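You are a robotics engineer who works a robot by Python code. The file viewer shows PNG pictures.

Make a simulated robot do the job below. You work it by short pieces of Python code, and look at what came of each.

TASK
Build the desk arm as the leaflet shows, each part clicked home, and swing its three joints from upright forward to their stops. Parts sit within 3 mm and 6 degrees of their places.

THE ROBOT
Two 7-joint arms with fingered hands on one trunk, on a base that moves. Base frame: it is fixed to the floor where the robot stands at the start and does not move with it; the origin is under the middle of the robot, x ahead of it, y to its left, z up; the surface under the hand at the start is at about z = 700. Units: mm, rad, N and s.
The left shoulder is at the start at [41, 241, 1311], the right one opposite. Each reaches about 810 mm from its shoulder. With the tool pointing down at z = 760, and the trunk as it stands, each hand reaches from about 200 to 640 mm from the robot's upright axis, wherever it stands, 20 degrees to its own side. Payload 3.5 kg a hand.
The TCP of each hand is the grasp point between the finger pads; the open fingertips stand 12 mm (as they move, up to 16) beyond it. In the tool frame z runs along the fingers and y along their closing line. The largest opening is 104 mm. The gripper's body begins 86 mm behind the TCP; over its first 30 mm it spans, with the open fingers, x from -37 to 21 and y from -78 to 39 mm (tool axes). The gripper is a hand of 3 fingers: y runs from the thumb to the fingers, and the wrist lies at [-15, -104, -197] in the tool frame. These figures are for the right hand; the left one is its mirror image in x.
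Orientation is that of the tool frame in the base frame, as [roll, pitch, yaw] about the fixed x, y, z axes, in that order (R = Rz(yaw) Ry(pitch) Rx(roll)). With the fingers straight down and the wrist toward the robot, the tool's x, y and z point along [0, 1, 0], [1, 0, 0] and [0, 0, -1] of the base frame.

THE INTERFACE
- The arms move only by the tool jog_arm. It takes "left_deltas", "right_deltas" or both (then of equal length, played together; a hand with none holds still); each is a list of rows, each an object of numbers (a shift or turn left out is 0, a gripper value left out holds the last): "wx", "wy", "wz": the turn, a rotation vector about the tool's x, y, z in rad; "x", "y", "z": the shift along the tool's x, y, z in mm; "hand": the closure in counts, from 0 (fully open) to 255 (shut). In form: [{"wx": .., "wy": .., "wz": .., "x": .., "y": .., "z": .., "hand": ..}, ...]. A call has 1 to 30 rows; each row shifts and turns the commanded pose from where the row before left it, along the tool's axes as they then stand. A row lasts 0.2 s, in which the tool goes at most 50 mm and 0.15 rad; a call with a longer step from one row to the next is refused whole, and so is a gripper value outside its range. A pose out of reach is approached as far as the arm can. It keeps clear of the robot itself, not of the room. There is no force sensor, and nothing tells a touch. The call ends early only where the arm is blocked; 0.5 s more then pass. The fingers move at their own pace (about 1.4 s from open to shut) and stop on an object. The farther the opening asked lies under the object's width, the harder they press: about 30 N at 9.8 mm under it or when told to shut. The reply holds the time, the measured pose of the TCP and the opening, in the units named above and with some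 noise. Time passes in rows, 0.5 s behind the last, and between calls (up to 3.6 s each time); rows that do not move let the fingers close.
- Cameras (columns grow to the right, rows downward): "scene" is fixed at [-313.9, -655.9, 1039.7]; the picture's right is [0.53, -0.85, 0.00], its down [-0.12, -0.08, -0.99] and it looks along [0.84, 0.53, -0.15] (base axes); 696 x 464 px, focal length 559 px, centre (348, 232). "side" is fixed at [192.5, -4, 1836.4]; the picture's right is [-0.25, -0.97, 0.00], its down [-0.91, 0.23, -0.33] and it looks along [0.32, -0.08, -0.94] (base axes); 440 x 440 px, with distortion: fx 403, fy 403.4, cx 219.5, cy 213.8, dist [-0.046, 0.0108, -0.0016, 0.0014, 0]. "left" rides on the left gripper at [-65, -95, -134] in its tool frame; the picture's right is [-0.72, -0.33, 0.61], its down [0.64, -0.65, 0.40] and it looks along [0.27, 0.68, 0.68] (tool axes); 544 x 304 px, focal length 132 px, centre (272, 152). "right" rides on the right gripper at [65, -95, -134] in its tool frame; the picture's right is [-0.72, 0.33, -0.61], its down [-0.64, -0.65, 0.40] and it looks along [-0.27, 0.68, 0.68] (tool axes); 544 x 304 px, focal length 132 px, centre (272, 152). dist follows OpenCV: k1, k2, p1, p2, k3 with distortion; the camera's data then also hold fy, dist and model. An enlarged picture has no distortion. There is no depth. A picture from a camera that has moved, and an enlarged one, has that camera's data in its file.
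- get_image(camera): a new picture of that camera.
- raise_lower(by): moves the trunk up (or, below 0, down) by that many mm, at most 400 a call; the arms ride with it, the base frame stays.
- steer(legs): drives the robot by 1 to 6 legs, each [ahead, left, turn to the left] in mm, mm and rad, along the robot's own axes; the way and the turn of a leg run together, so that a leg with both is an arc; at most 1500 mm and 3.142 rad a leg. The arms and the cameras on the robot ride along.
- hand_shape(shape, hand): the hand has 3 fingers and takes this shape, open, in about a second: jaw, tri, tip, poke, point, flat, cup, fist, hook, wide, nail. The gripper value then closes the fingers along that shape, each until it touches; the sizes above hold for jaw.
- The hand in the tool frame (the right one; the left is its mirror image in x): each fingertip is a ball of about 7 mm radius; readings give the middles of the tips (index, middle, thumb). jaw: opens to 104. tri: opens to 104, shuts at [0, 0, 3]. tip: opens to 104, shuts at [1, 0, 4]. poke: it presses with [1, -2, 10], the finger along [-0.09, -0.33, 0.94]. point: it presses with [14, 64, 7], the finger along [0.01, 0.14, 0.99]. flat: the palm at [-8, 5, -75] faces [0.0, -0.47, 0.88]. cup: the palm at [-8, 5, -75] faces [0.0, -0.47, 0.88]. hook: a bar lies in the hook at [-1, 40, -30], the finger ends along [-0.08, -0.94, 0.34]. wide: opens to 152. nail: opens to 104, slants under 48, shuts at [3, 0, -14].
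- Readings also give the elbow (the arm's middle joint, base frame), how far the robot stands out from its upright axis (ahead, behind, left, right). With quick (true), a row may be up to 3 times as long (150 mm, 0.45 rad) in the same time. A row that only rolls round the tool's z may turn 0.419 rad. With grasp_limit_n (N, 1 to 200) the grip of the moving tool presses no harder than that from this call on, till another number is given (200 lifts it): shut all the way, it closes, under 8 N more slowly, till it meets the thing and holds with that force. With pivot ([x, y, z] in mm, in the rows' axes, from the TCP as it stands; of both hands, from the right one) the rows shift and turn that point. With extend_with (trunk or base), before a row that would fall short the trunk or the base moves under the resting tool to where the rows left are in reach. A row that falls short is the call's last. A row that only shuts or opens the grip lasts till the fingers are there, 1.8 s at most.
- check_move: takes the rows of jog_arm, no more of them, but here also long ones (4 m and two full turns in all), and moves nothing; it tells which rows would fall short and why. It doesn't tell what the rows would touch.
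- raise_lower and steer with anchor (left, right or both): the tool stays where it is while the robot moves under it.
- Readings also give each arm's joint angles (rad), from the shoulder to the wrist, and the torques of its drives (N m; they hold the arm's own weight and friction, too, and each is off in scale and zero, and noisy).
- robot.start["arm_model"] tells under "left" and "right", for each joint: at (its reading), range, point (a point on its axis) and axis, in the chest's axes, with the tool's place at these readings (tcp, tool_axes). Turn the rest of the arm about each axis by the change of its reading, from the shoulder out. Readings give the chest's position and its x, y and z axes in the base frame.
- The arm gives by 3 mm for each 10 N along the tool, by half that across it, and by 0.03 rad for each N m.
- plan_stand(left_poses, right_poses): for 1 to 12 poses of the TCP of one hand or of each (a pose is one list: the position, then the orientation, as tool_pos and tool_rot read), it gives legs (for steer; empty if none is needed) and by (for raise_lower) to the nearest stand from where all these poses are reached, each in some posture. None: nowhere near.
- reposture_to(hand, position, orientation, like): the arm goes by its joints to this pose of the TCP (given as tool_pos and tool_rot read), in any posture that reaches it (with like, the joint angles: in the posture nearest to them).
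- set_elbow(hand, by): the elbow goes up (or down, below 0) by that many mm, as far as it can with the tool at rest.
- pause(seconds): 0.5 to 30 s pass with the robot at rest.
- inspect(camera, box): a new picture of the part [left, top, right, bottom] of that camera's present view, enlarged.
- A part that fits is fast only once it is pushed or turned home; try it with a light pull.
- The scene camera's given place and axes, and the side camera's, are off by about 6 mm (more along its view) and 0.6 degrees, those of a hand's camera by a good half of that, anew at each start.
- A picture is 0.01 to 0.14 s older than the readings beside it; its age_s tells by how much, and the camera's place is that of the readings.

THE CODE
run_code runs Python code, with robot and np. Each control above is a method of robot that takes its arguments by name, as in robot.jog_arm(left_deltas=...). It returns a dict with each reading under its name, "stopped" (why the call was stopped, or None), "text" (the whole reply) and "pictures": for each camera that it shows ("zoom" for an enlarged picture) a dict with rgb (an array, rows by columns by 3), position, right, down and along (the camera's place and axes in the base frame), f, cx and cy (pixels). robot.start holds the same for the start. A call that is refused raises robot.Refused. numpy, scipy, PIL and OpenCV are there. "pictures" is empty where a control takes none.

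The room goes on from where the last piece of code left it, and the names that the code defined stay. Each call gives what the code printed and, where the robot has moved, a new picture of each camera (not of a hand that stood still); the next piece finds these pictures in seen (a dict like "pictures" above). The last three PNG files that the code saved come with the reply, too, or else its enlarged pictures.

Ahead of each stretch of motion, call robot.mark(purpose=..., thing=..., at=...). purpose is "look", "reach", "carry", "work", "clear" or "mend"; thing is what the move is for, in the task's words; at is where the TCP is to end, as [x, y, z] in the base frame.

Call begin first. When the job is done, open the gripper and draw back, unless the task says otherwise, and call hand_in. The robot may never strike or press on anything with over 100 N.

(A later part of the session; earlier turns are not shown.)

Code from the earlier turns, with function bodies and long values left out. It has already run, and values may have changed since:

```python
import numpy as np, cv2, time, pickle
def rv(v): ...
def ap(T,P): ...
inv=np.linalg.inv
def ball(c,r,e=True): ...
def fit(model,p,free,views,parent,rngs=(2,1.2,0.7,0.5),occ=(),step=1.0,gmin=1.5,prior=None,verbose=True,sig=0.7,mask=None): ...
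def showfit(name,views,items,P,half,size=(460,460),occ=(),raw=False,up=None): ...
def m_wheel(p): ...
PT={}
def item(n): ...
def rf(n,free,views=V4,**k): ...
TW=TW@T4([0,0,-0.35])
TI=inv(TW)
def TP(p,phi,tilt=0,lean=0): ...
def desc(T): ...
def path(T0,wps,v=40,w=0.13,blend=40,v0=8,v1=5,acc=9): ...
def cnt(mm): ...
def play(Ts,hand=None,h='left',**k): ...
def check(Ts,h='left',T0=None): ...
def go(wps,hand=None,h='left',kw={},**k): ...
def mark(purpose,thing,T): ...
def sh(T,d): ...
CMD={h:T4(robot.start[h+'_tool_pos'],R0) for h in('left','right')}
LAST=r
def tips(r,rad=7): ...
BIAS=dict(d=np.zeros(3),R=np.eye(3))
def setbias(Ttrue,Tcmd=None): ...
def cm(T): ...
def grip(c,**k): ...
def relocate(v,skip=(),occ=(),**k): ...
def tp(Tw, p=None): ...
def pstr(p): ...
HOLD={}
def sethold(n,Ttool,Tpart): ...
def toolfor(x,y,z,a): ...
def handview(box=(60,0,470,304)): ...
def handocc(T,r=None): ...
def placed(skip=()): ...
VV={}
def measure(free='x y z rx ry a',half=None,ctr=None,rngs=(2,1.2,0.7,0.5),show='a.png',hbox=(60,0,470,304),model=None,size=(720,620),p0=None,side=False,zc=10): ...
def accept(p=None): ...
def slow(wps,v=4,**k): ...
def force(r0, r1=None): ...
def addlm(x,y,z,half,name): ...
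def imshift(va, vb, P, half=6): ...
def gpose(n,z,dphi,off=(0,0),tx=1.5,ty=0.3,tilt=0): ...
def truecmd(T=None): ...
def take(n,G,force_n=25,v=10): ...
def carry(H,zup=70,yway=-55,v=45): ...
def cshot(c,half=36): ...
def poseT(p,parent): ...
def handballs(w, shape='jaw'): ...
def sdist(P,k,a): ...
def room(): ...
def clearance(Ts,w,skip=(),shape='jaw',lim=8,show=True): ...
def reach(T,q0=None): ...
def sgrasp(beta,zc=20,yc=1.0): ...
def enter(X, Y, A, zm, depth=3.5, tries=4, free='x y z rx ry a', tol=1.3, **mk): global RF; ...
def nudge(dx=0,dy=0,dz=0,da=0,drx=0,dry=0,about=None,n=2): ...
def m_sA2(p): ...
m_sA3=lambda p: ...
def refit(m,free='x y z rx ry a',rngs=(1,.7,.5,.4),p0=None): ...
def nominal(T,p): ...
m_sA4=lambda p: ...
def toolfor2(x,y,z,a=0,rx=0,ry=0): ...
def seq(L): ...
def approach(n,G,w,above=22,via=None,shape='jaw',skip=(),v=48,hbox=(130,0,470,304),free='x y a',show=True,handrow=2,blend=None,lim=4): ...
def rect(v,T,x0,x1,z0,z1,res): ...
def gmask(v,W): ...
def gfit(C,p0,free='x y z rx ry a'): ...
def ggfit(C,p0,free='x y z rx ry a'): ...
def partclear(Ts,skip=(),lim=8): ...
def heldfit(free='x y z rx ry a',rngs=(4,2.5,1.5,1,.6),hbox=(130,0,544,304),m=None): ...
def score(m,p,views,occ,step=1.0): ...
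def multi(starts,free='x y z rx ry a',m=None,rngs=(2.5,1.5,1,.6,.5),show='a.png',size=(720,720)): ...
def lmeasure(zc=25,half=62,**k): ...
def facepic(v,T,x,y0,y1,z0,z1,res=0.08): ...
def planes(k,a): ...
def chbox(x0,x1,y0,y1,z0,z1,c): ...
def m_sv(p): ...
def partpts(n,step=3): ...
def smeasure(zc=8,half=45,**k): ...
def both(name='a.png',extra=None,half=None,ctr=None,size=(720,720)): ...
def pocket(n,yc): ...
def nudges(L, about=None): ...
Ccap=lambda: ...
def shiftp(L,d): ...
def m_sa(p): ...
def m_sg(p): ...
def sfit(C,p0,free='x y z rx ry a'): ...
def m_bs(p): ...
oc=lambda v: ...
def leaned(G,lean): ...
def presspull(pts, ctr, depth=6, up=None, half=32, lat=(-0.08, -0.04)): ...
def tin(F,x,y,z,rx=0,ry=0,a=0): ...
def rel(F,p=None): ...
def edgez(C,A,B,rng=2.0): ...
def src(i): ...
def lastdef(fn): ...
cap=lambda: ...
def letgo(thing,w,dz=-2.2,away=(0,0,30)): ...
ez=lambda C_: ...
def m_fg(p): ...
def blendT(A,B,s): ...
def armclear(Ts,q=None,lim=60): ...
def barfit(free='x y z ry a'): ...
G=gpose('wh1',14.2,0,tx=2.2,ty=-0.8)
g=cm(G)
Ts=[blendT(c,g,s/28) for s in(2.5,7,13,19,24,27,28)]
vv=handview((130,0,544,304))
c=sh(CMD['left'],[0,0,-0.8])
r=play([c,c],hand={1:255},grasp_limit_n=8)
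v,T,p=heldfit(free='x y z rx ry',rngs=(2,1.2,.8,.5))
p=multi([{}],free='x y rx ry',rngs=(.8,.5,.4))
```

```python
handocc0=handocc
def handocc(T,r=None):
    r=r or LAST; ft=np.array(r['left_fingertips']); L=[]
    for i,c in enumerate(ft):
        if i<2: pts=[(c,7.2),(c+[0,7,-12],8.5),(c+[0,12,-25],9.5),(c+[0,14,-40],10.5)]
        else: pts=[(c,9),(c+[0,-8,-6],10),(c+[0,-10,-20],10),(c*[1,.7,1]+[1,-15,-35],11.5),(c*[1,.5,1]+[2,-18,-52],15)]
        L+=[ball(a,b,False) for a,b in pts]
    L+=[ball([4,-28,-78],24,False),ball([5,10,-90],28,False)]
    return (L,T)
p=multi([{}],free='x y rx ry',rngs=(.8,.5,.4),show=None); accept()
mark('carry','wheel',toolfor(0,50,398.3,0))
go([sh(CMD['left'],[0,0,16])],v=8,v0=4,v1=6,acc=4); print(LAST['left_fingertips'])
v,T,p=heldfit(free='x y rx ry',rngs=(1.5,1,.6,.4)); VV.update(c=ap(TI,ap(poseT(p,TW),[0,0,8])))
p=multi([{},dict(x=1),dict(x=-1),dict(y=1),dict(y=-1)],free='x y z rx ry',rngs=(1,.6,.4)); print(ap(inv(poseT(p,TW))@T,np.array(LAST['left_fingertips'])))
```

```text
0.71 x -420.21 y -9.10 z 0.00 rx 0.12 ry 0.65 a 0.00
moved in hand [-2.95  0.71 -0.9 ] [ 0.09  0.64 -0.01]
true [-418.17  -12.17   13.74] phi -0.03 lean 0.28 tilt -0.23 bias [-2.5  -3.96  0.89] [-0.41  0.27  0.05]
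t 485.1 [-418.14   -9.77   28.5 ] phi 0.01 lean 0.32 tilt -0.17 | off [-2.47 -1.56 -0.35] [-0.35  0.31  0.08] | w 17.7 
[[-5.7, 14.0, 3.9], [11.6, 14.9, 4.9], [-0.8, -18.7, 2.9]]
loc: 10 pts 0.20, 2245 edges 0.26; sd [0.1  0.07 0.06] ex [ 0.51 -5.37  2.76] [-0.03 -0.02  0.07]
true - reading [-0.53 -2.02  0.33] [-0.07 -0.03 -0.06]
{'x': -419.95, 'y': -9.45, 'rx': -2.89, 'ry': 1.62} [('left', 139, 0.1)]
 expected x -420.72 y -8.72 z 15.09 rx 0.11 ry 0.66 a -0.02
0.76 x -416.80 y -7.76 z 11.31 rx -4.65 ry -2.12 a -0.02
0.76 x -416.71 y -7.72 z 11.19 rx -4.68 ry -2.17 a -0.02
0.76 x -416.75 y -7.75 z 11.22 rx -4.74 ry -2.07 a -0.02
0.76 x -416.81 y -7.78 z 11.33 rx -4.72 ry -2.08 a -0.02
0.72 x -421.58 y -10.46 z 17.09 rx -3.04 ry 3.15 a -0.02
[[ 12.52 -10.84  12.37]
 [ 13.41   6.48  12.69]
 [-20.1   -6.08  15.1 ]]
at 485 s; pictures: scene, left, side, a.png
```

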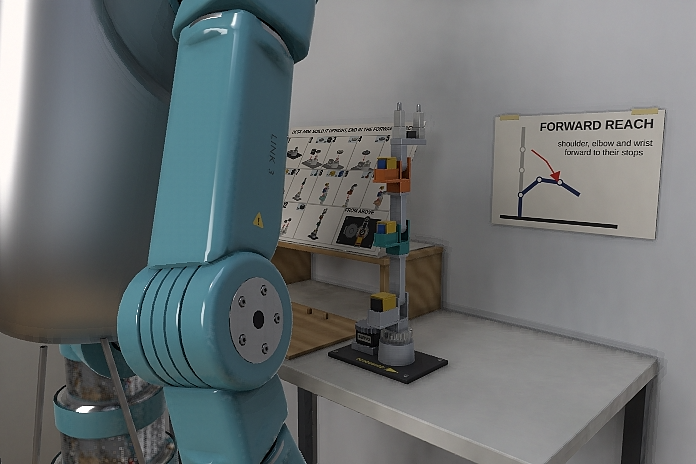

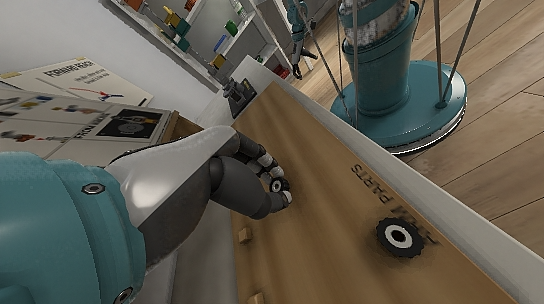

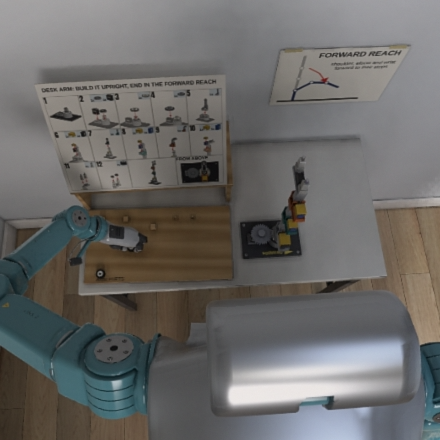

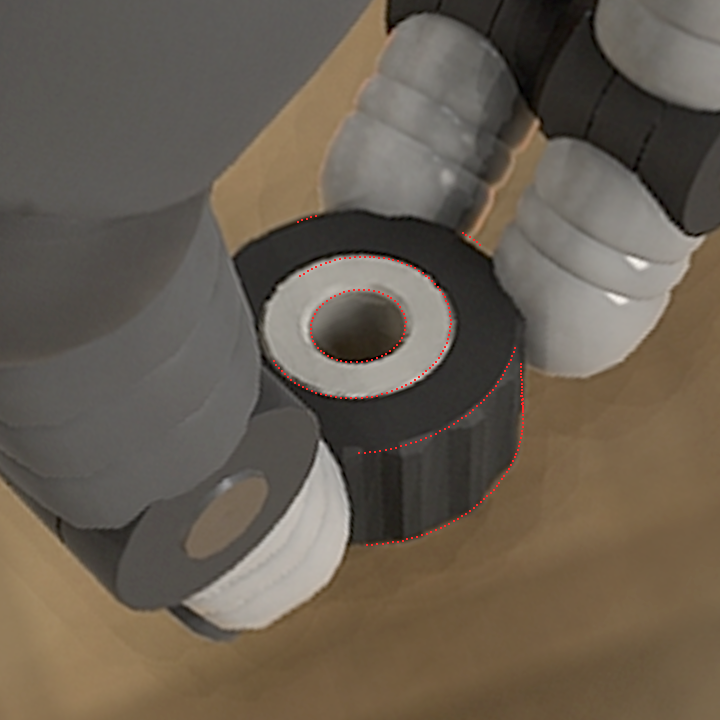

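```python
VV['p']=dict(p,x=-419.95,y=-9.45,z=15.09,rx=-2.9,ry=1.0); accept(); q=VV['p']
for n,x,ry in(('f1',0.2,0.05),('f2',-0.42,0.35)): PT[n][1].update(x=x,z=356.33,ry=ry)
Ff=item('f2')[1]; H=toolfor2(-1.2,47.8,418.5); print(desc(H),reach(cm(H)))
W=[toolfor2(q['x']+10,q['y'],70,0,-2,0.7),toolfor2(-280,15,215),toolfor2(-90,44,436),toolfor2(-6,47.8,432),H]
Ts=path(CMD['left'],[cm(T_) for T_ in W],blend=[28,80,55,8],v=44,v0=6,v1=3,acc=5); print(len(Ts))
TT=[truecmd(T_) for T_ in Ts]; cl=clearance(TT,18,skip=['wh1'],lim=20); c2_=partclear(TT[1:],lim=20); armclear(Ts)
assert all(x[0]>3 for x in list(cl.values())+list(c2_.values())) and check(Ts)
play(Ts)
def wmeasure(zc=2,half=30,show='a.png',rngs=(2.5,1.5,1,.6,.4)):
    p=measure('x y z rx ry',zc=zc,half=half,hbox=(130,0,544,304),rngs=rngs,size=(720,720),show=show)
    print(pstr(p),'| expected',pstr(tp(VV['T']@HOLD['T'])),'| score %.2f'%score(VV['m'],p,VV['vs'],[handocc(VV['T'])]+placed([HOLD['n']]))); return p
def pinfit(n):
    occ=[handocc(VV['T']),(VV['m'](VV['p']),poseT(VV['p'],TW))]+placed([n,HOLD['n']])
    q=fit(m_fg,PT[n][1],'x y z ry',VV['vs'],TW,occ=occ,rngs=(1,.6,.4),step=.7,prior=dict(ry=.3)); F=poseT(dict(q,a=0),TW); print('pin top',ap(TI@F,[0,0,54])); return q,F
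p=wmeasure(); qf,Ff=pinfit('f2'); rel(Ff); both(extra=['f2'])
```

```text
moved in hand [ 0.77 -0.73  0.01] [-3.01  0.34 -0.02]
true [-418.67  -11.79   28.83] phi -0.05 lean 0.29 tilt -0.24 bias [-3.   -3.58 -0.02] [-0.42  0.28  0.03]
[ -0.16  44.77 432.13] phi -0.04 lean -0.71 tilt 2.66 (0.61, array([ 1.81,  0.21, -1.25,  1.46,  1.73, -1.26, -0.23]))
24
clear {'f2': (15.9, [0, -17, 3], 23)}
part clear {'f2': (11.2, 22)}
arm clear {} elbow at end [-356.61  -30.1   537.96]
t 490.4 [  0.88  49.31 429.8 ] phi -0.16 lean -0.89 tilt 3.15 | off [-1.96  0.96 -2.35] [ 0.07  0.09 -0.09] | w 17.0 
loc: 15 pts 0.13, 2322 edges 0.24; sd [0.07 0.06 0.07] ex [ 0.54 -5.06  3.17] [0.12 0.02 0.02]
true - reading [-0.45 -1.65  1.32] [-0.09  0.05  0.11]
{'x': -0.64, 'y': 51.12, 'z': 417.63, 'rx': 2.44, 'ry': -0.8} [('left', 110, 0.11), ('scene', 94, 0.1)]
x -0.64 y 51.12 z 417.63 rx 2.44 ry -0.80 a 0.00 | expected x -0.58 y 50.79 z 417.51 rx 0.40 ry -0.13 a 0.00 | score 0.69
{'x': -0.45, 'y': 50.14, 'z': 356.37, 'ry': 0.32} [('left', 322, 0.11), ('scene', 263, 0.12)]
pin top [ -0.15  50.14 410.37]
  rel x -0.53 y 0.98 z 61.26 rx 2.44 ry -1.12 a 0.01
at 490 s; pictures: scene, left, side, a.png
```

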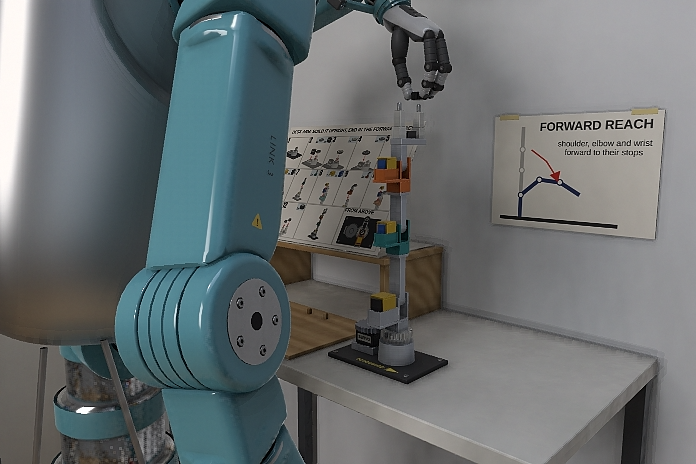

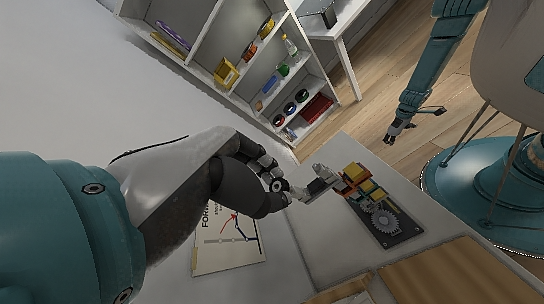

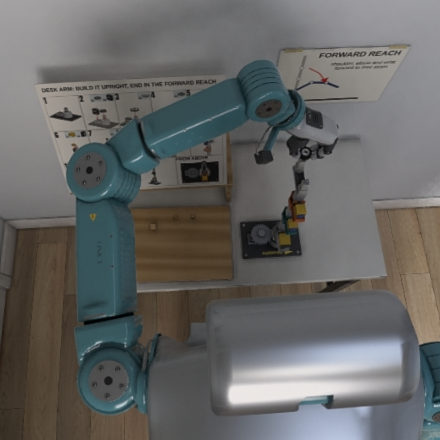

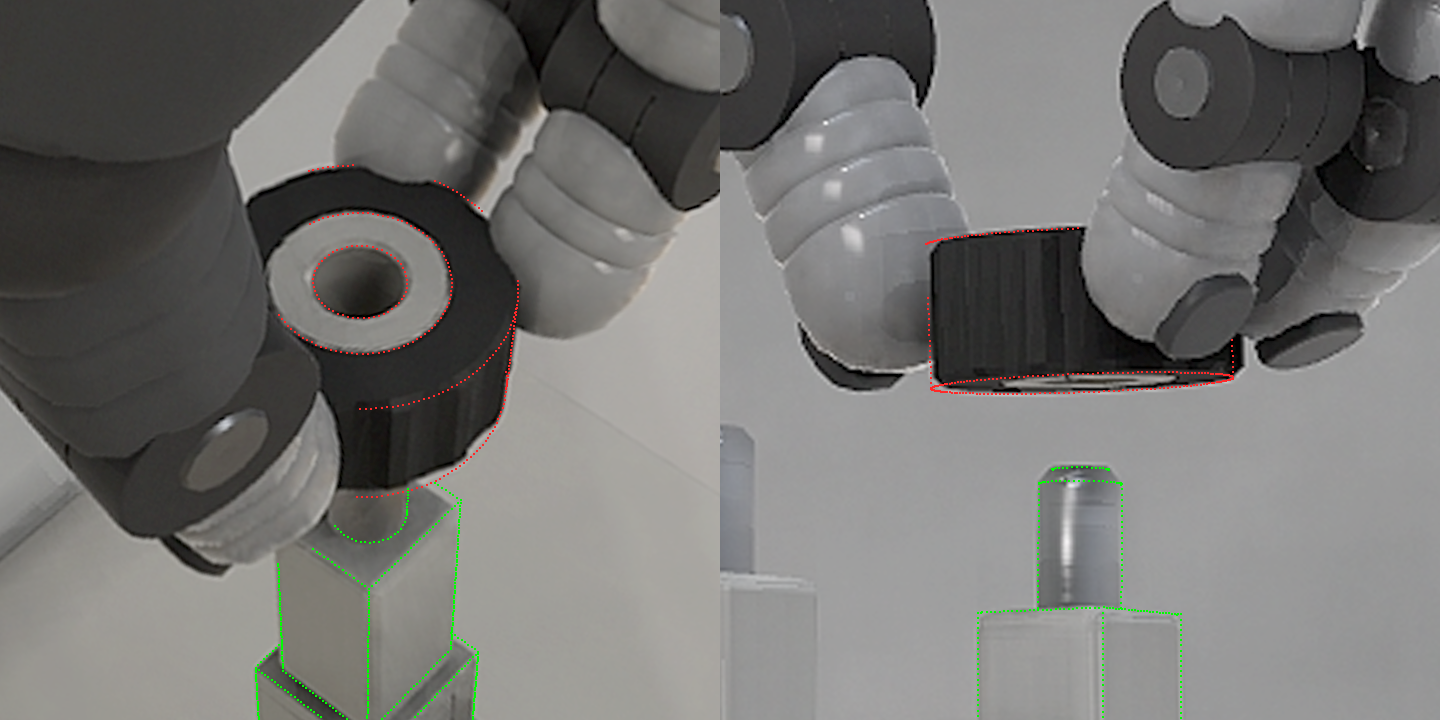

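```python
accept(); RF=LAST
slow([tin(Ff,-0.2,-0.1,55.8)],v=3); p=wmeasure(show=None); q=rel(Ff)
if np.hypot(q['x'],q['y'])<1.3 and max(abs(q['rx']),abs(q['ry']))<3:
    accept(); slow([tin(Ff,0,0,54.3),tin(Ff,-0.1,0,50.5)],v=2,blend=0.7); print('F',force(RF)); p=wmeasure(); q=rel(Ff)
both(extra=['f2'])
```

```text
moved in hand [-0.06  0.33  0.12] [ 2.04 -0.67 -0.  ]
true [  0.43  47.67 431.12] phi -0.04 lean -0.84 tilt 3.06 bias [-2.41 -0.68 -1.03] [-0.02  0.14  0.03]
t 491.2 [  2.11  48.22 423.6 ] phi 0.07 lean 0.44 tilt 0.57 | off [-1.29  0.37 -3.2 ] [-0.07  0.3   0.12] | w 16.9 
loc: 15 pts 0.09, 2310 edges 0.24; sd [0.07 0.06 0.07] ex [ 1.11 -5.39  3.75] [ 0.06 -0.03  0.08]
true - reading [-1.14 -0.75  1.37] [-0.05 -0.11 -0.04]
{'x': -0.21, 'y': 50.24, 'z': 411.44, 'rx': 0.06, 'ry': 1.21} [('left', 111, 0.12), ('scene', 97, 0.09)]
x -0.21 y 50.24 z 411.44 rx 0.06 ry 1.21 a 0.06 | expected x -0.38 y 50.32 z 411.37 rx -0.10 ry 0.37 a 0.06 | score 0.70
  rel x -0.07 y 0.09 z 55.07 rx 0.06 ry 0.89 a 0.06
moved in hand [ 0.17 -0.08  0.07] [0.15 0.84 0.  ]
true [  0.97  47.47 424.97] phi 0.03 lean 0.33 tilt 0.53 bias [-2.43 -0.38 -1.83] [-0.12  0.19  0.09]
t 492.3 [  2.48  48.39 418.7 ] phi 0.06 lean -0.72 tilt 0.46 | off [-0.65  0.63 -3.54] [-0.13  0.04  0.17] | w 17.0 
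F [ 1.07 -0.17 -0.35]
loc: 16 pts 0.10, 2360 edges 0.24; sd [0.07 0.06 0.07] ex [ 0.46 -4.68  2.84] [ 0.03 -0.03  0.09]
true - reading [-2.4  -1.4   2.05] [ 0.04 -0.   -0.04]
{'x': -0.84, 'y': 49.78, 'z': 407.14, 'rx': 0.13, 'ry': 0.24} [('left', 110, 0.11), ('scene', 92, 0.11)]
x -0.84 y 49.78 z 407.14 rx 0.13 ry 0.24 a 0.05 | expected x -0.85 y 49.75 z 407.20 rx 0.03 ry 0.16 a 0.05 | score 0.69
  rel x -0.67 y -0.36 z 50.77 rx 0.13 ry -0.08 a 0.05
at 492 s; pictures: scene, left, side, a.png
```

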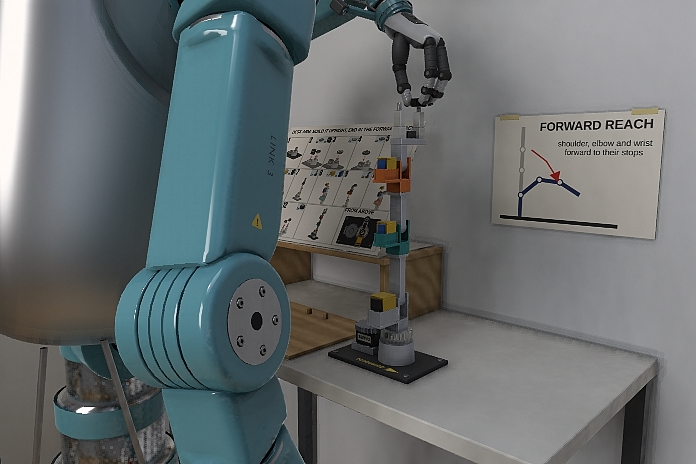

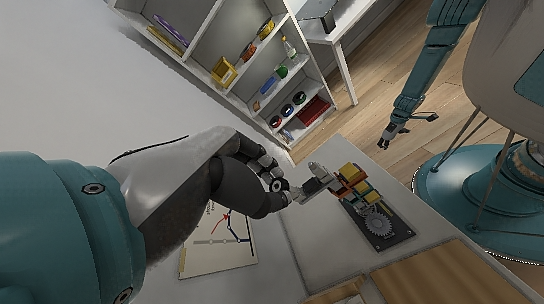

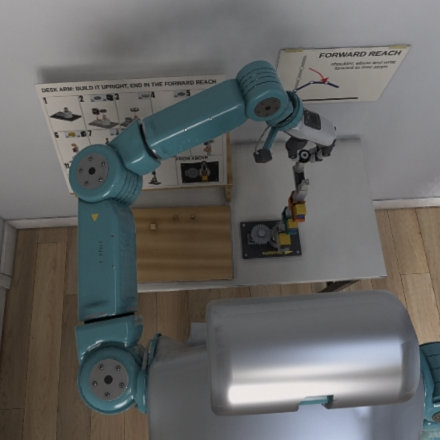

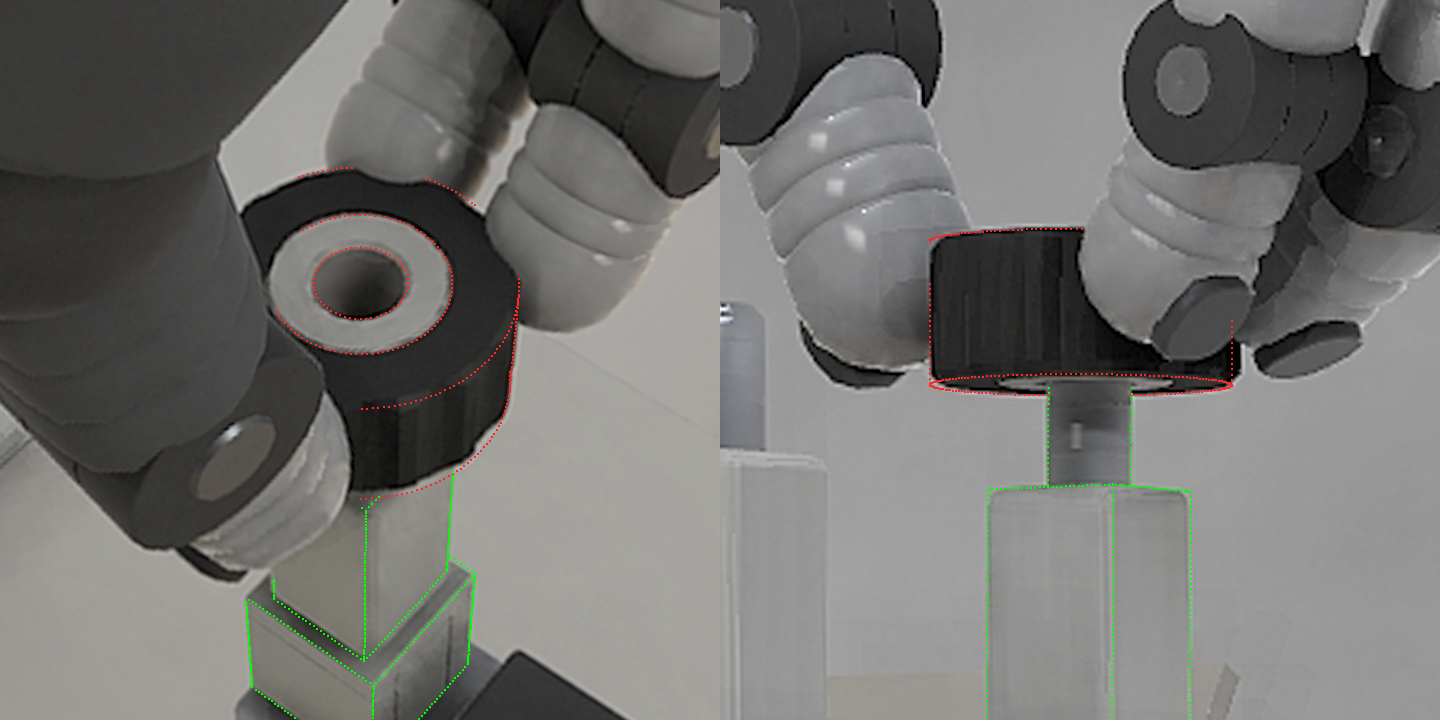

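```python
accept(); RF=LAST; mark('work','wheel',tin(Ff,0,0,42))
slow([tin(Ff,-0.4,-0.2,41.8)],v=3); print('F',force(RF)); p=wmeasure(); q=rel(Ff); both(extra=['f2'])
```

```text
moved in hand [ 0.01  0.03 -0.06] [0.1  0.08 0.  ]
true [  0.08  46.99 420.75] phi 0.02 lean -0.72 tilt 0.50 bias [-3.05 -0.78 -1.5 ] [-0.08  0.04  0.13]
t 493.3 [  1.58  48.33 410.8 ] phi 0.00 lean -0.44 tilt 0.29 | off [-1.79  0.37 -2.48] [-0.17  0.24  0.16] | w 17.0 
F [-1.87 -1.14 -1.49]
loc: 13 pts 0.09, 2353 edges 0.24; sd [0.06 0.06 0.08] ex [ 2.11 -3.71  2.41] [ 0.1  -0.03  0.1 ]
true - reading [-0.97 -1.02  1.63] [-0.06  0.05  0.01]
{'x': -0.6, 'y': 50.12, 'z': 399.32, 'rx': 1.71, 'ry': -0.01} [('left', 105, 0.12), ('scene', 89, 0.14)]
x -0.60 y 50.12 z 399.32 rx 1.71 ry -0.01 a 0.03 | expected x -0.40 y 50.03 z 398.81 rx -0.15 ry 0.58 a 0.03 | score 0.67
  rel x -0.39 y -0.03 z 42.95 rx 1.71 ry -0.33 a 0.04
at 493 s; pictures: scene, left, side, a.png
```

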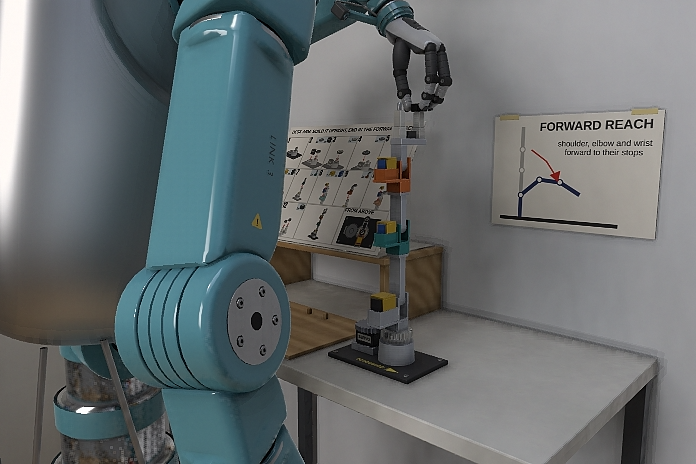

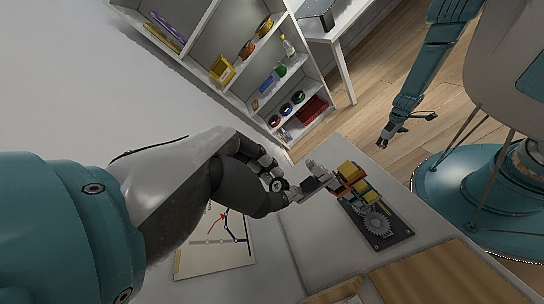

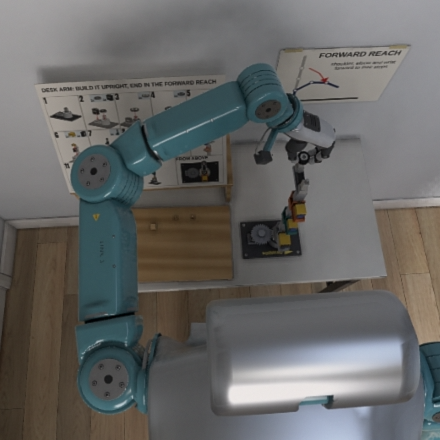

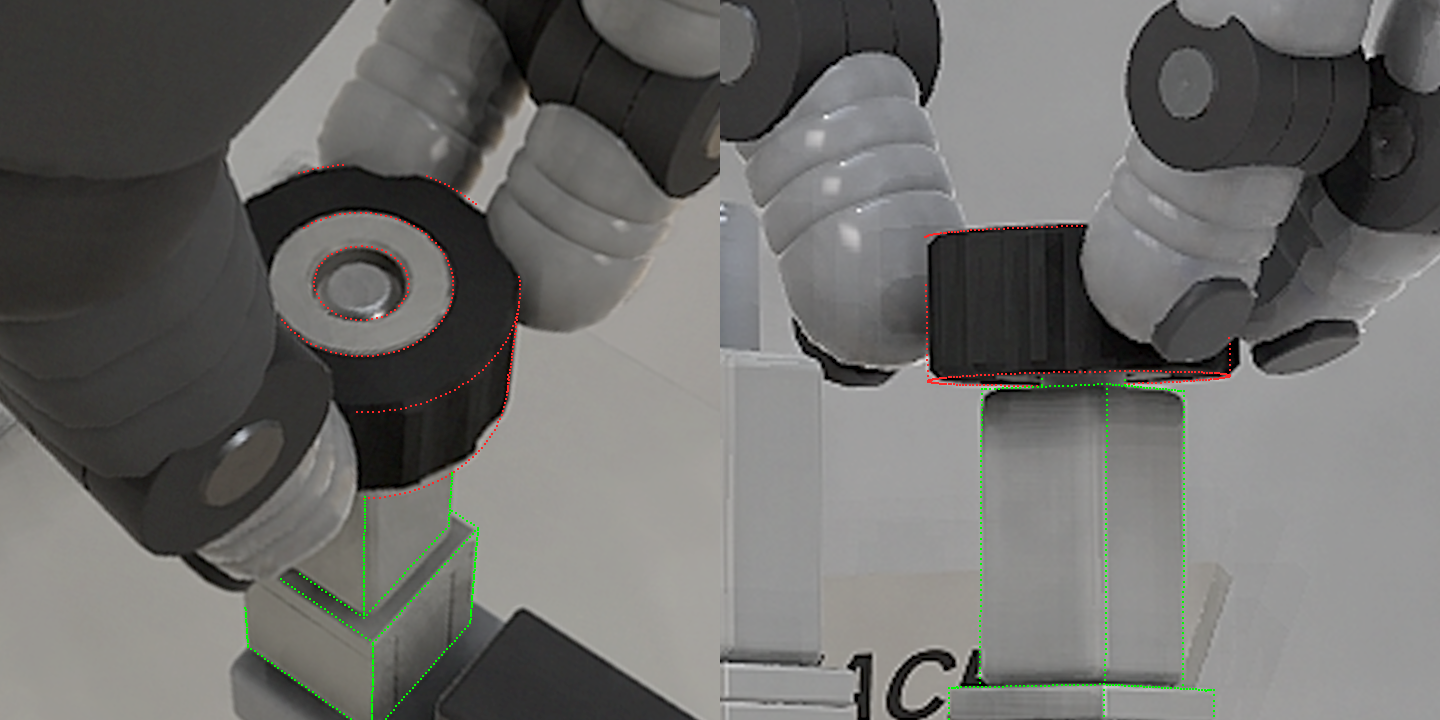

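```python
ptsb=[ap(TI@Ff,[-6.7,-10.7,43.5]),ap(TI@Ff,[-6.7,-10.7,54]),ap(TI@Ff,[8,8,16])]
CC=presspull(ptsb,[0,48,395],depth=5,up=2.2,half=30,lat=(-0.1,-0.08)); print(force(RF))
p=wmeasure(show=None); qf,Ff2=pinfit('f2'); q=rel(Ff2); showfit('a.png',list(CC),[],ap(TW,[0,50,400]),20,(500,560))
```

```text
t 494.1 [  1.61  47.11 409.5 ] phi 0.18 lean -0.49 tilt 0.29 | off [-1.26 -0.45  1.22] [-0.17  0.18  0.33] | w 17.2 
  press F [ 1.03 -1.02 -4.72] [(array([-0.38, -0.76]), 0.91), (array([-0.38, -0.58]), 0.98), (array([-0.23, -0.01]), 0.97)]
t 494.9 [  1.81  48.17 412.4 ] phi 0.01 lean -0.26 tilt 0.11 | off [-1.56  0.21 -3.08] [-0.34  0.41  0.16] | w 16.9 
  pull F [1.6  1.05 5.4 ] [(array([-0.05,  0.18]), 0.91), (array([0.06, 0.21]), 0.98), (array([-0.06,  0.21]), 0.95)]
[-0.27 -0.09  3.91]
loc: 13 pts 0.09, 2380 edges 0.24; sd [0.07 0.06 0.08] ex [ 0.75 -4.19  4.16] [ 0.07 -0.1   0.04]
true - reading [-1.35 -0.74 -0.24] [ 0.    0.06 -0.  ]
{'x': -0.96, 'y': 49.97, 'z': 398.77, 'rx': 0.52, 'ry': 0.61} [('left', 106, 0.14), ('scene', 77, 0.11)]
x -0.96 y 49.97 z 398.77 rx 0.52 ry 0.61 a 0.02 | expected x -0.58 y 50.13 z 398.55 rx -0.26 ry 0.75 a 0.02 | score 0.66
{'x': -0.6, 'y': 49.98, 'z': 356.38, 'ry': 0.03} [('left', 201, 0.11), ('scene', 262, 0.1)]
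pin top [ -0.57  49.98 410.38]
  rel x -0.38 y -0.02 z 42.39 rx 0.52 ry 0.57 a 0.02
at 495 s; pictures: scene, side, a.png
```

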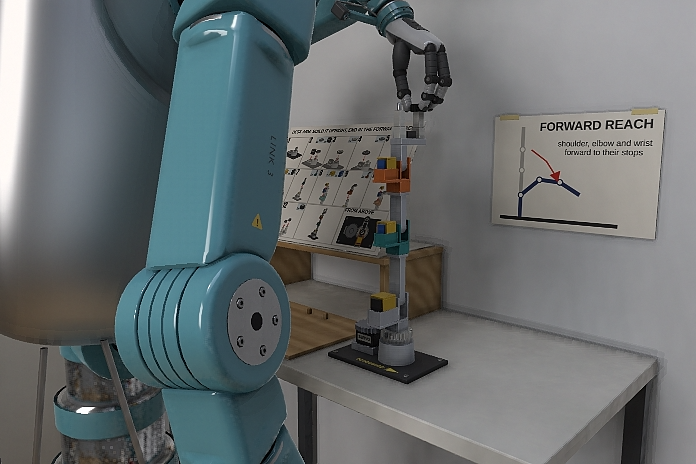

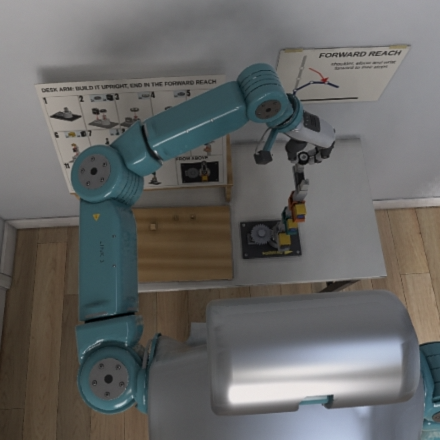

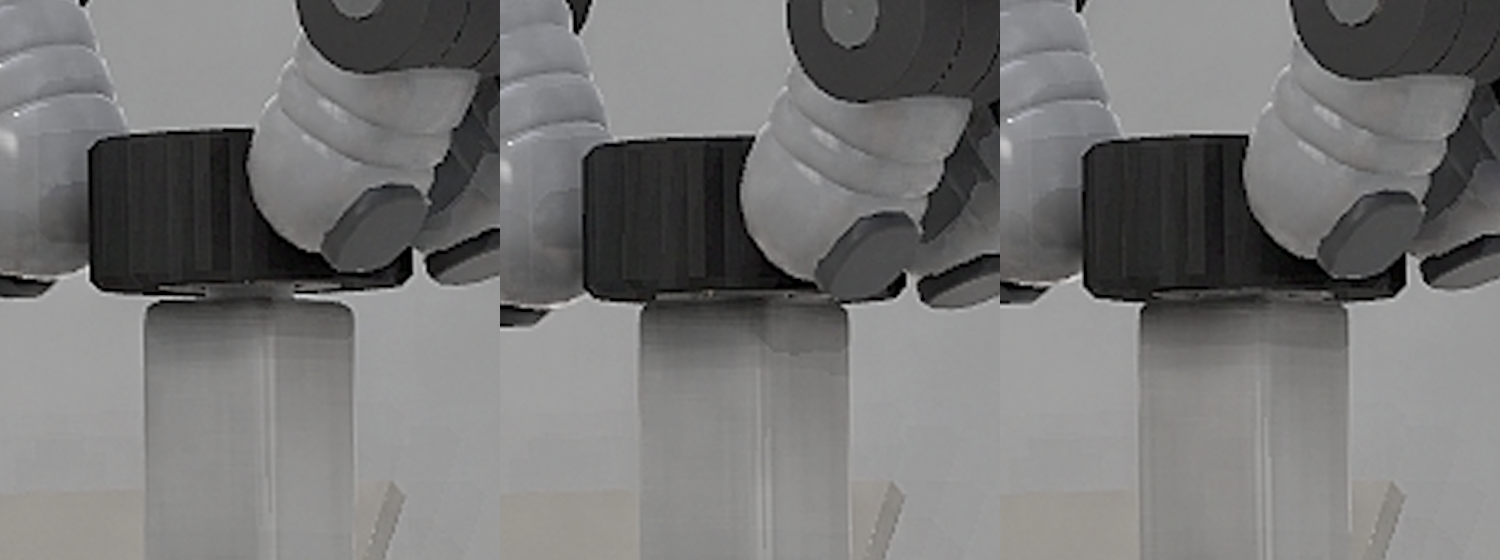

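```python
PT['wh1'][1].update(x=-0.5,y=50.05,z=398.6,a=0,rx=0,ry=0,placed=True)
letgo('wheel',38,dz=-2.2,away=(0,0,25)); C3=cshot([0,48,395],30); print([imshift(CC[1],C3,ap(TW,q_),4) for q_ in ptsb])
c=CMD['left']; G=gpose('wh2',14.2,0,tx=2.2,ty=-0.8); mark('reach','wheel',G); pre=sh(G,[0,0,8])
BIAS['d']=TW[:3,:3]@np.array([-3.1,-3.3,0.2]); BIAS['R']=TW[:3,:3]@rv(np.radians([-0.3,0.15,0.05]))@TW[:3,:3].T
W=[sh(c,[0,0,32]),cm(TP([-90,40,440],0,1)),cm(TP([-330,-10,210],0,0)),cm(sh(pre,[6,3,50])),cm(pre)]
Ts=path(c,W,v=48,blend=[14,50,80,26],v0=7,v1=3,acc=8); print(len(Ts))
cl=clearance([truecmd(T_) for T_ in Ts],37,lim=14); assert all(x[0]>2.5 for x in cl.values()) and check(Ts+[cm(G)]); armclear(Ts)
play(Ts)
vv=handview((130,0,544,304)); T=relocate(vv); setbias(T); rf('wh2','x y',views=[vv],rngs=(1.2,.8,.5),step=.7); print(ap(inv(item('wh2')[1])@T,np.array(LAST['left_fingertips'])))
Cs=cshot([0,25,385],45); q=fit(m_wheel,PT['wh1'][1],'x z',[Cs],TW,occ=[item('f2'),item('f1')],rngs=(1.6,.6,.4))
showfit('a.png',[vv],[item('wh2'),(tips(LAST),T)],ap(item('wh2')[1],[0,0,12]),36,(700,700))
showfit('b.png',[Cs],[item('wh1'),item('f1')],ap(TW,[0,25,388]),38,(700,700))
```

```text
t 496.4 [  1.89  48.28 412.7 ] phi 0.01 lean -0.32 tilt 0.23 | off [-1.48  0.32 -0.58] [-0.23  0.36  0.16] | w 36.4 
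[(array([ 2.69, -0.3 ]), 0.81), (array([0.42, 0.19]), 0.94), (array([0.09, 0.08]), 0.95)]
22
clear {'board': (9.2, [-6, 28, 10], 21), 'wh1': (8.7, [0, -26, 3], 0), 'wh2': (7.8, [-6, 26, 4], 21)}
arm clear {} elbow at end [-629.21 -251.15  425.57]
t 501.1 [-508.72  -79.64   22.  ] phi 0.18 lean -0.03 tilt 0.40 | off [-2.43 -2.4   0.  ] [0.1  0.12 0.23] | w 36.4 
loc: 8 pts 0.32, 2712 edges 0.24; sd [0.1  0.11 0.11] ex [ 0.93 -4.89  4.22] [ 0.1  -0.06  0.25]
true - reading [-0.01 -1.46  1.28] [-0.09  0.03  0.05]
true [-508.74  -81.1    23.28] phi 0.23 lean 0.00 tilt 0.31 bias [-2.45 -3.86  1.28] [0.01 0.15 0.28]
wh2 {'x': -508.86, 'y': -78.17} [('left', 271, 0.12)]
[[ 24.94  -9.01  19.14]
 [ 25.47   8.89  19.34]
 [-26.58  -2.42  20.38]]
{'x': 0.0, 'z': 398.62} [('scene', 108, 0.11)]
at 501 s; pictures: scene, left, side, a.png, b.png
```

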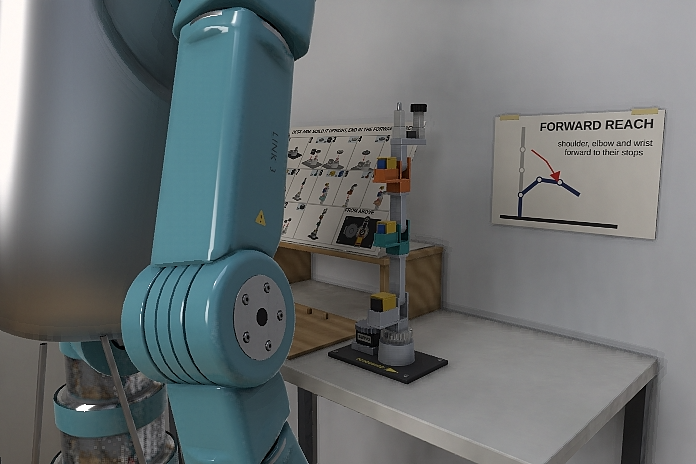

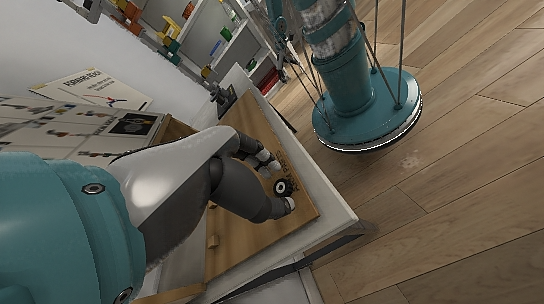

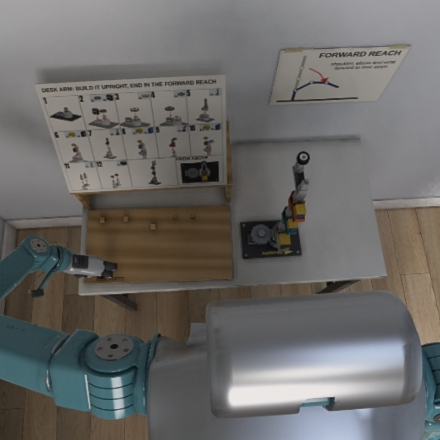

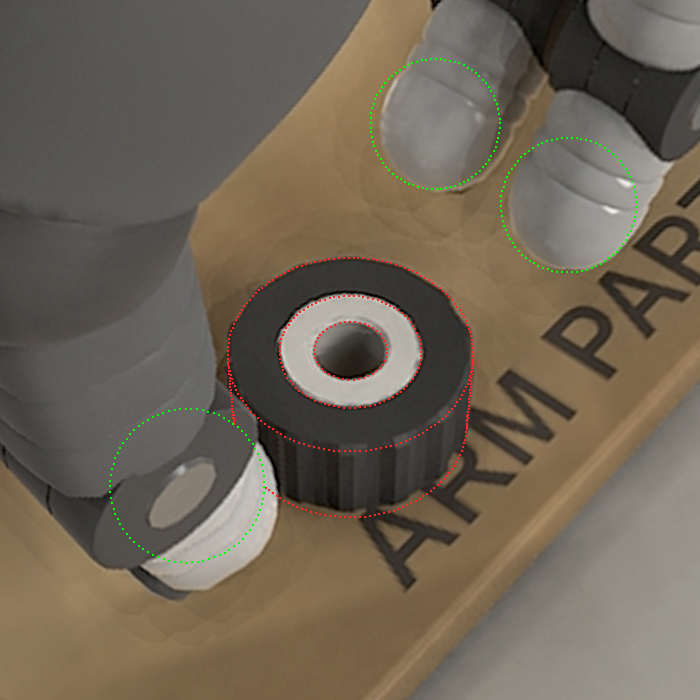

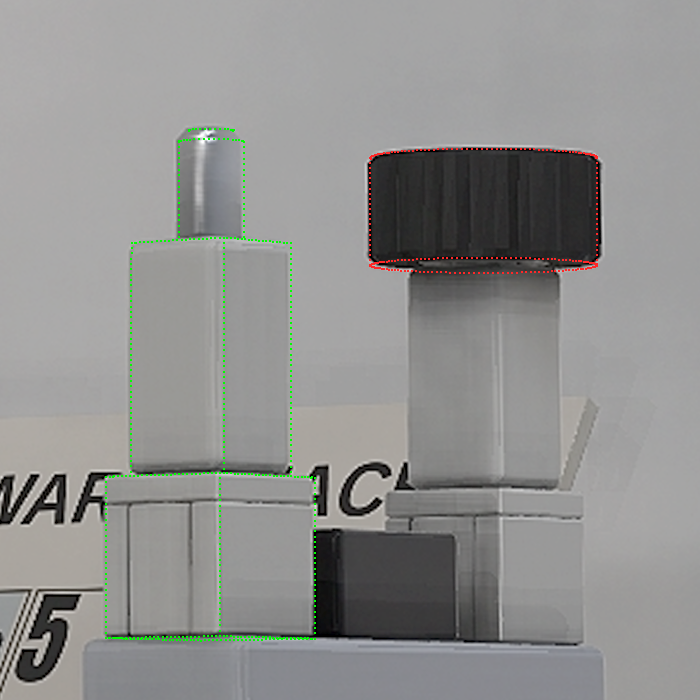

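```python
G=gpose('wh2',13.3,0,tx=2.6,ty=0.6)
go([cm(G)],v=5,v0=4,v1=1.5,acc=3)
r=grip(255,grasp_limit_n=8); print(r['left_fingertips']); sethold('wh2',truecmd(),item('wh2')[1])
v=handview((130,0,544,304)); T=relocate(v,skip=['wh2'],occ=[item('wh2')]); VV.update(v=v,T=T,vs=[v],p=dict(PT['wh2'][1],rx=0,ry=0),c=np.array([-509,-78,8.]),half=28,m=m_wheel)
p=multi([dict(x=dx) for dx in(1,0,-1.5,-3)],free='x y',rngs=(1.5,1,.6,.4),show='b.png'); tp_=ap(inv(poseT(p,TW))@T,np.array(LAST['left_fingertips'])); print(tp_)
if 15<LAST['left_width']<22 and tp_[:,2].max()<12:
    accept(); mark('carry','wheel',toolfor(0,0,398.3,0))
    go([sh(CMD['left'],[0,0,16])],v=8,v0=4,v1=6,acc=4); print(LAST['left_fingertips'])
    v,T,p=heldfit(free='x y rx ry',rngs=(1.5,1,.6,.4))
    showfit('a.png',[v],[(m_wheel(p),poseT(p,TW)),(tips(LAST),T)],ap(poseT(p,TW),[0,0,10]),28,(700,700))
```

```text
t 502.1 [-507.21  -79.05   13.2 ] phi -0.17 lean 0.09 tilt -0.34 | off [-1.4  -2.14  1.18] [-0.33  0.24  0.11] | w 36.4 
t 503.4 [-507.39  -79.18   13.2 ] phi -0.17 lean 0.09 tilt -0.34 | off [-1.58 -2.28  1.18] [-0.33  0.24  0.11] | w 20.5 
[[-6.2, 17.0, 3.2], [11.5, 18.0, 4.8], [-0.2, -16.1, 2.8]]
in tool [ 2.6 -0.6 13.3]
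loc: 6 pts 0.21, 2423 edges 0.21; sd [0.11 0.12 0.13] ex [ 0.38 -4.73  3.18] [ 0.09 -0.1   0.02]
true - reading [-1.73 -2.32  0.48] [-0.03  0.03 -0.05]
0.64 x -507.18 y -77.93 z 0.00 rx 0.00 ry 0.00 a 0.00
0.64 x -507.17 y -77.92 z 0.00 rx 0.00 ry 0.00 a 0.00
0.27 x -511.67 y -78.66 z 0.00 rx 0.00 ry 0.00 a 0.00
0.25 x -512.47 y -78.70 z 0.00 rx 0.00 ry 0.00 a 0.00
[[ 15.03  -9.86  10.48]
 [ 16.09   7.82   8.77]
 [-18.05  -3.74  10.92]]
moved in hand [ 2.56  1.08 -0.35] [ 0.38 -0.13  0.22]
true [-509.11  -81.5    13.68] phi -0.22 lean 0.12 tilt -0.38 bias [-3.3  -4.6   1.66] [-0.37  0.28  0.06]
t 504.4 [-507.76  -79.36   29.  ] phi -0.22 lean 0.15 tilt -0.34 | off [-1.95 -2.45  0.98] [-0.33  0.3   0.05] | w 18.7 
[[-6.0, 17.3, 3.2], [11.5, 18.0, 4.8], [-0.2, -16.1, 2.8]]
loc: 10 pts 0.33, 2614 edges 0.21; sd [0.12 0.12 0.12] ex [ 1.83 -5.77  3.45] [-0.03 -0.09  0.08]
true - reading [-1.02 -1.35  0.2 ] [ 0.02 -0.02  0.  ]
{'x': -506.47, 'y': -77.69, 'rx': -2.38, 'ry': 0.77} [('left', 150, 0.15)]
 expected x -506.84 y -77.11 z 15.52 rx 0.05 ry 0.01 a -0.00
at 504 s; pictures: scene, left, side, b.png, a.png
```

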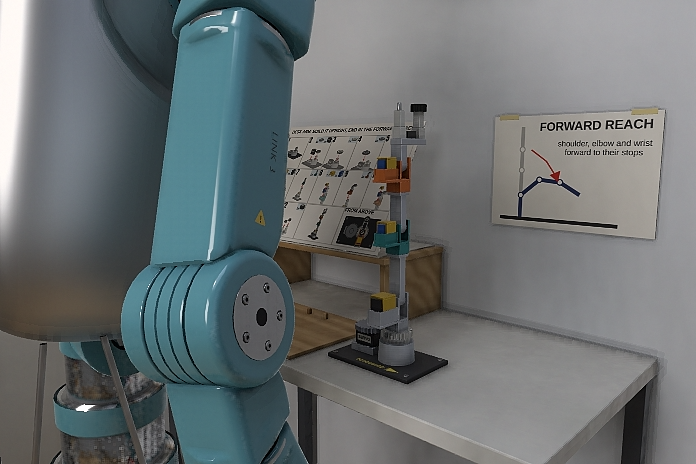

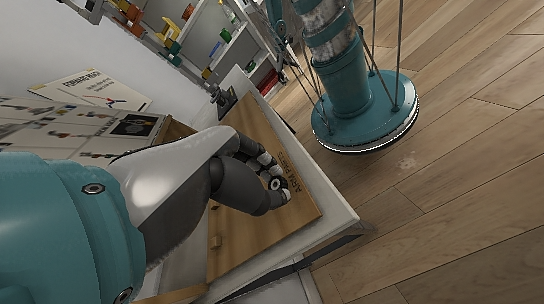

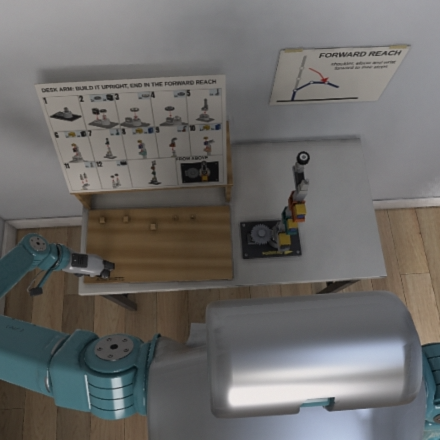

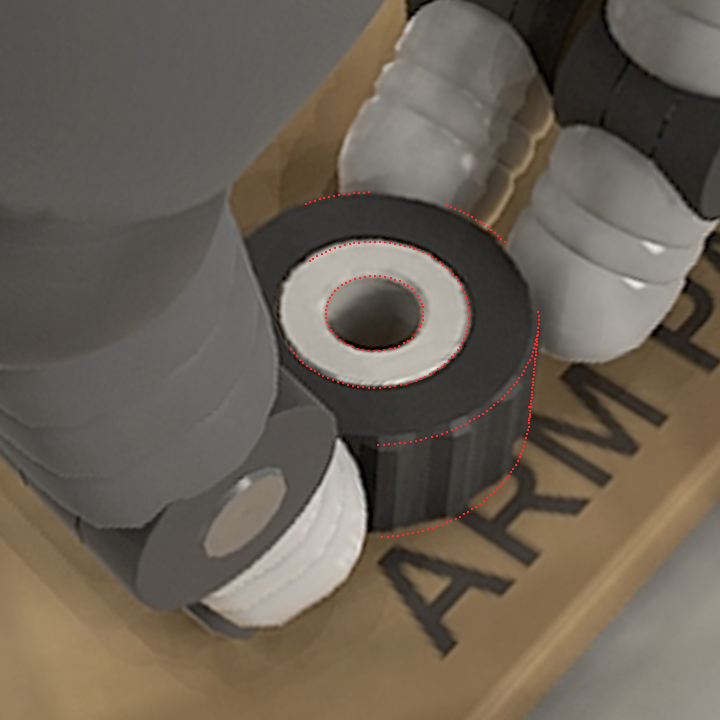

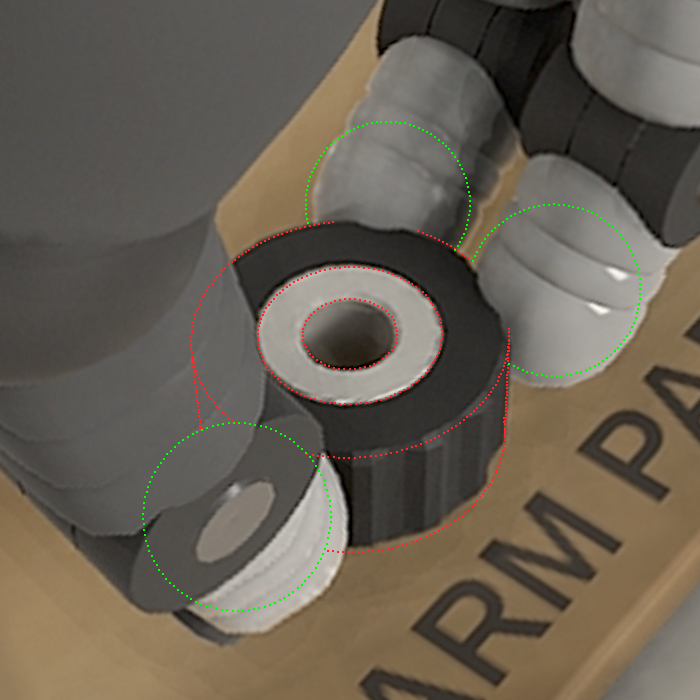

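```python
VV['p']=dict(p,rx=-0.6,ry=0.3,y=-77.3); accept(); q=VV['p']
BIAS['d']=TW[:3,:3]@np.array([-3.0,-3.0,0.0])
H=toolfor2(-0.5,-2.2,418); print(desc(H),reach(cm(H)))
W=[toolfor2(q['x']+14,q['y']+8,70),toolfor2(-320,-5,205),toolfor2(-90,-2,436),toolfor2(-6,-2.2,432),H]
Ts=path(CMD['left'],[cm(T_) for T_ in W],blend=[28,80,55,8],v=44,v0=6,v1=3,acc=5); print(len(Ts))
TT=[truecmd(T_) for T_ in Ts]; cl=clearance(TT,18,skip=['wh2'],lim=20); c2_=partclear(TT[1:],lim=20); armclear(Ts)
assert all(x[0]>3 for x in list(cl.values())+list(c2_.values())) and check(Ts)
play(Ts)
p=wmeasure(); qf,Ff=pinfit('f1'); rel(Ff); both(extra=['f1'])
```

```text
moved in hand [ 0.36 -0.19  0.  ] [-0.65  0.29 -0.  ]
true [-508.78  -80.71   29.2 ] phi -0.22 lean 0.13 tilt -0.33 bias [-2.97 -3.8   1.18] [-0.32  0.28  0.06]
[ -2.88  -5.75 431.63] phi -0.22 lean -0.17 tilt 0.28 (0.65, array([ 1.78,  0.24, -1.23,  1.65,  1.71, -1.27, -0.05]))
25
clear {'f1': (13.8, [11, 16, 4], 24)}
part clear {'f1': (10.8, 23)}
arm clear {} elbow at end [-367.52  -30.24  537.91]
t 509.9 [ -1.39   0.03 429.6 ] phi -0.17 lean -0.44 tilt 0.46 | off [-1.51  2.78 -2.03] [-0.13  0.01  0.11] | w 18.7 
loc: 16 pts 0.06, 2524 edges 0.26; sd [0.08 0.06 0.08] ex [ 1.34 -4.37  2.91] [0.11 0.   0.08]
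true - reading [ 0.01 -2.73  0.6 ] [-0.    0.05 -0.07]
{'x': 0.59, 'y': 0.68, 'z': 417.17, 'rx': -0.16, 'ry': 0.75} [('left', 118, 0.15), ('scene', 98, 0.08)]
x 0.59 y 0.68 z 417.17 rx -0.16 ry 0.75 a -0.02 | expected x 1.05 y 0.89 z 416.59 rx 0.18 ry -0.22 a -0.02 | score 0.68
{'x': 0.11, 'y': 0.22, 'z': 356.34, 'ry': -0.04} [('left', 290, 0.09), ('scene', 269, 0.08)]
pin top [  0.07   0.22 410.34]
  rel x 0.52 y 0.45 z 60.83 rx -0.16 ry 0.79 a -0.02
at 510 s; pictures: scene, left, side, a.png
```

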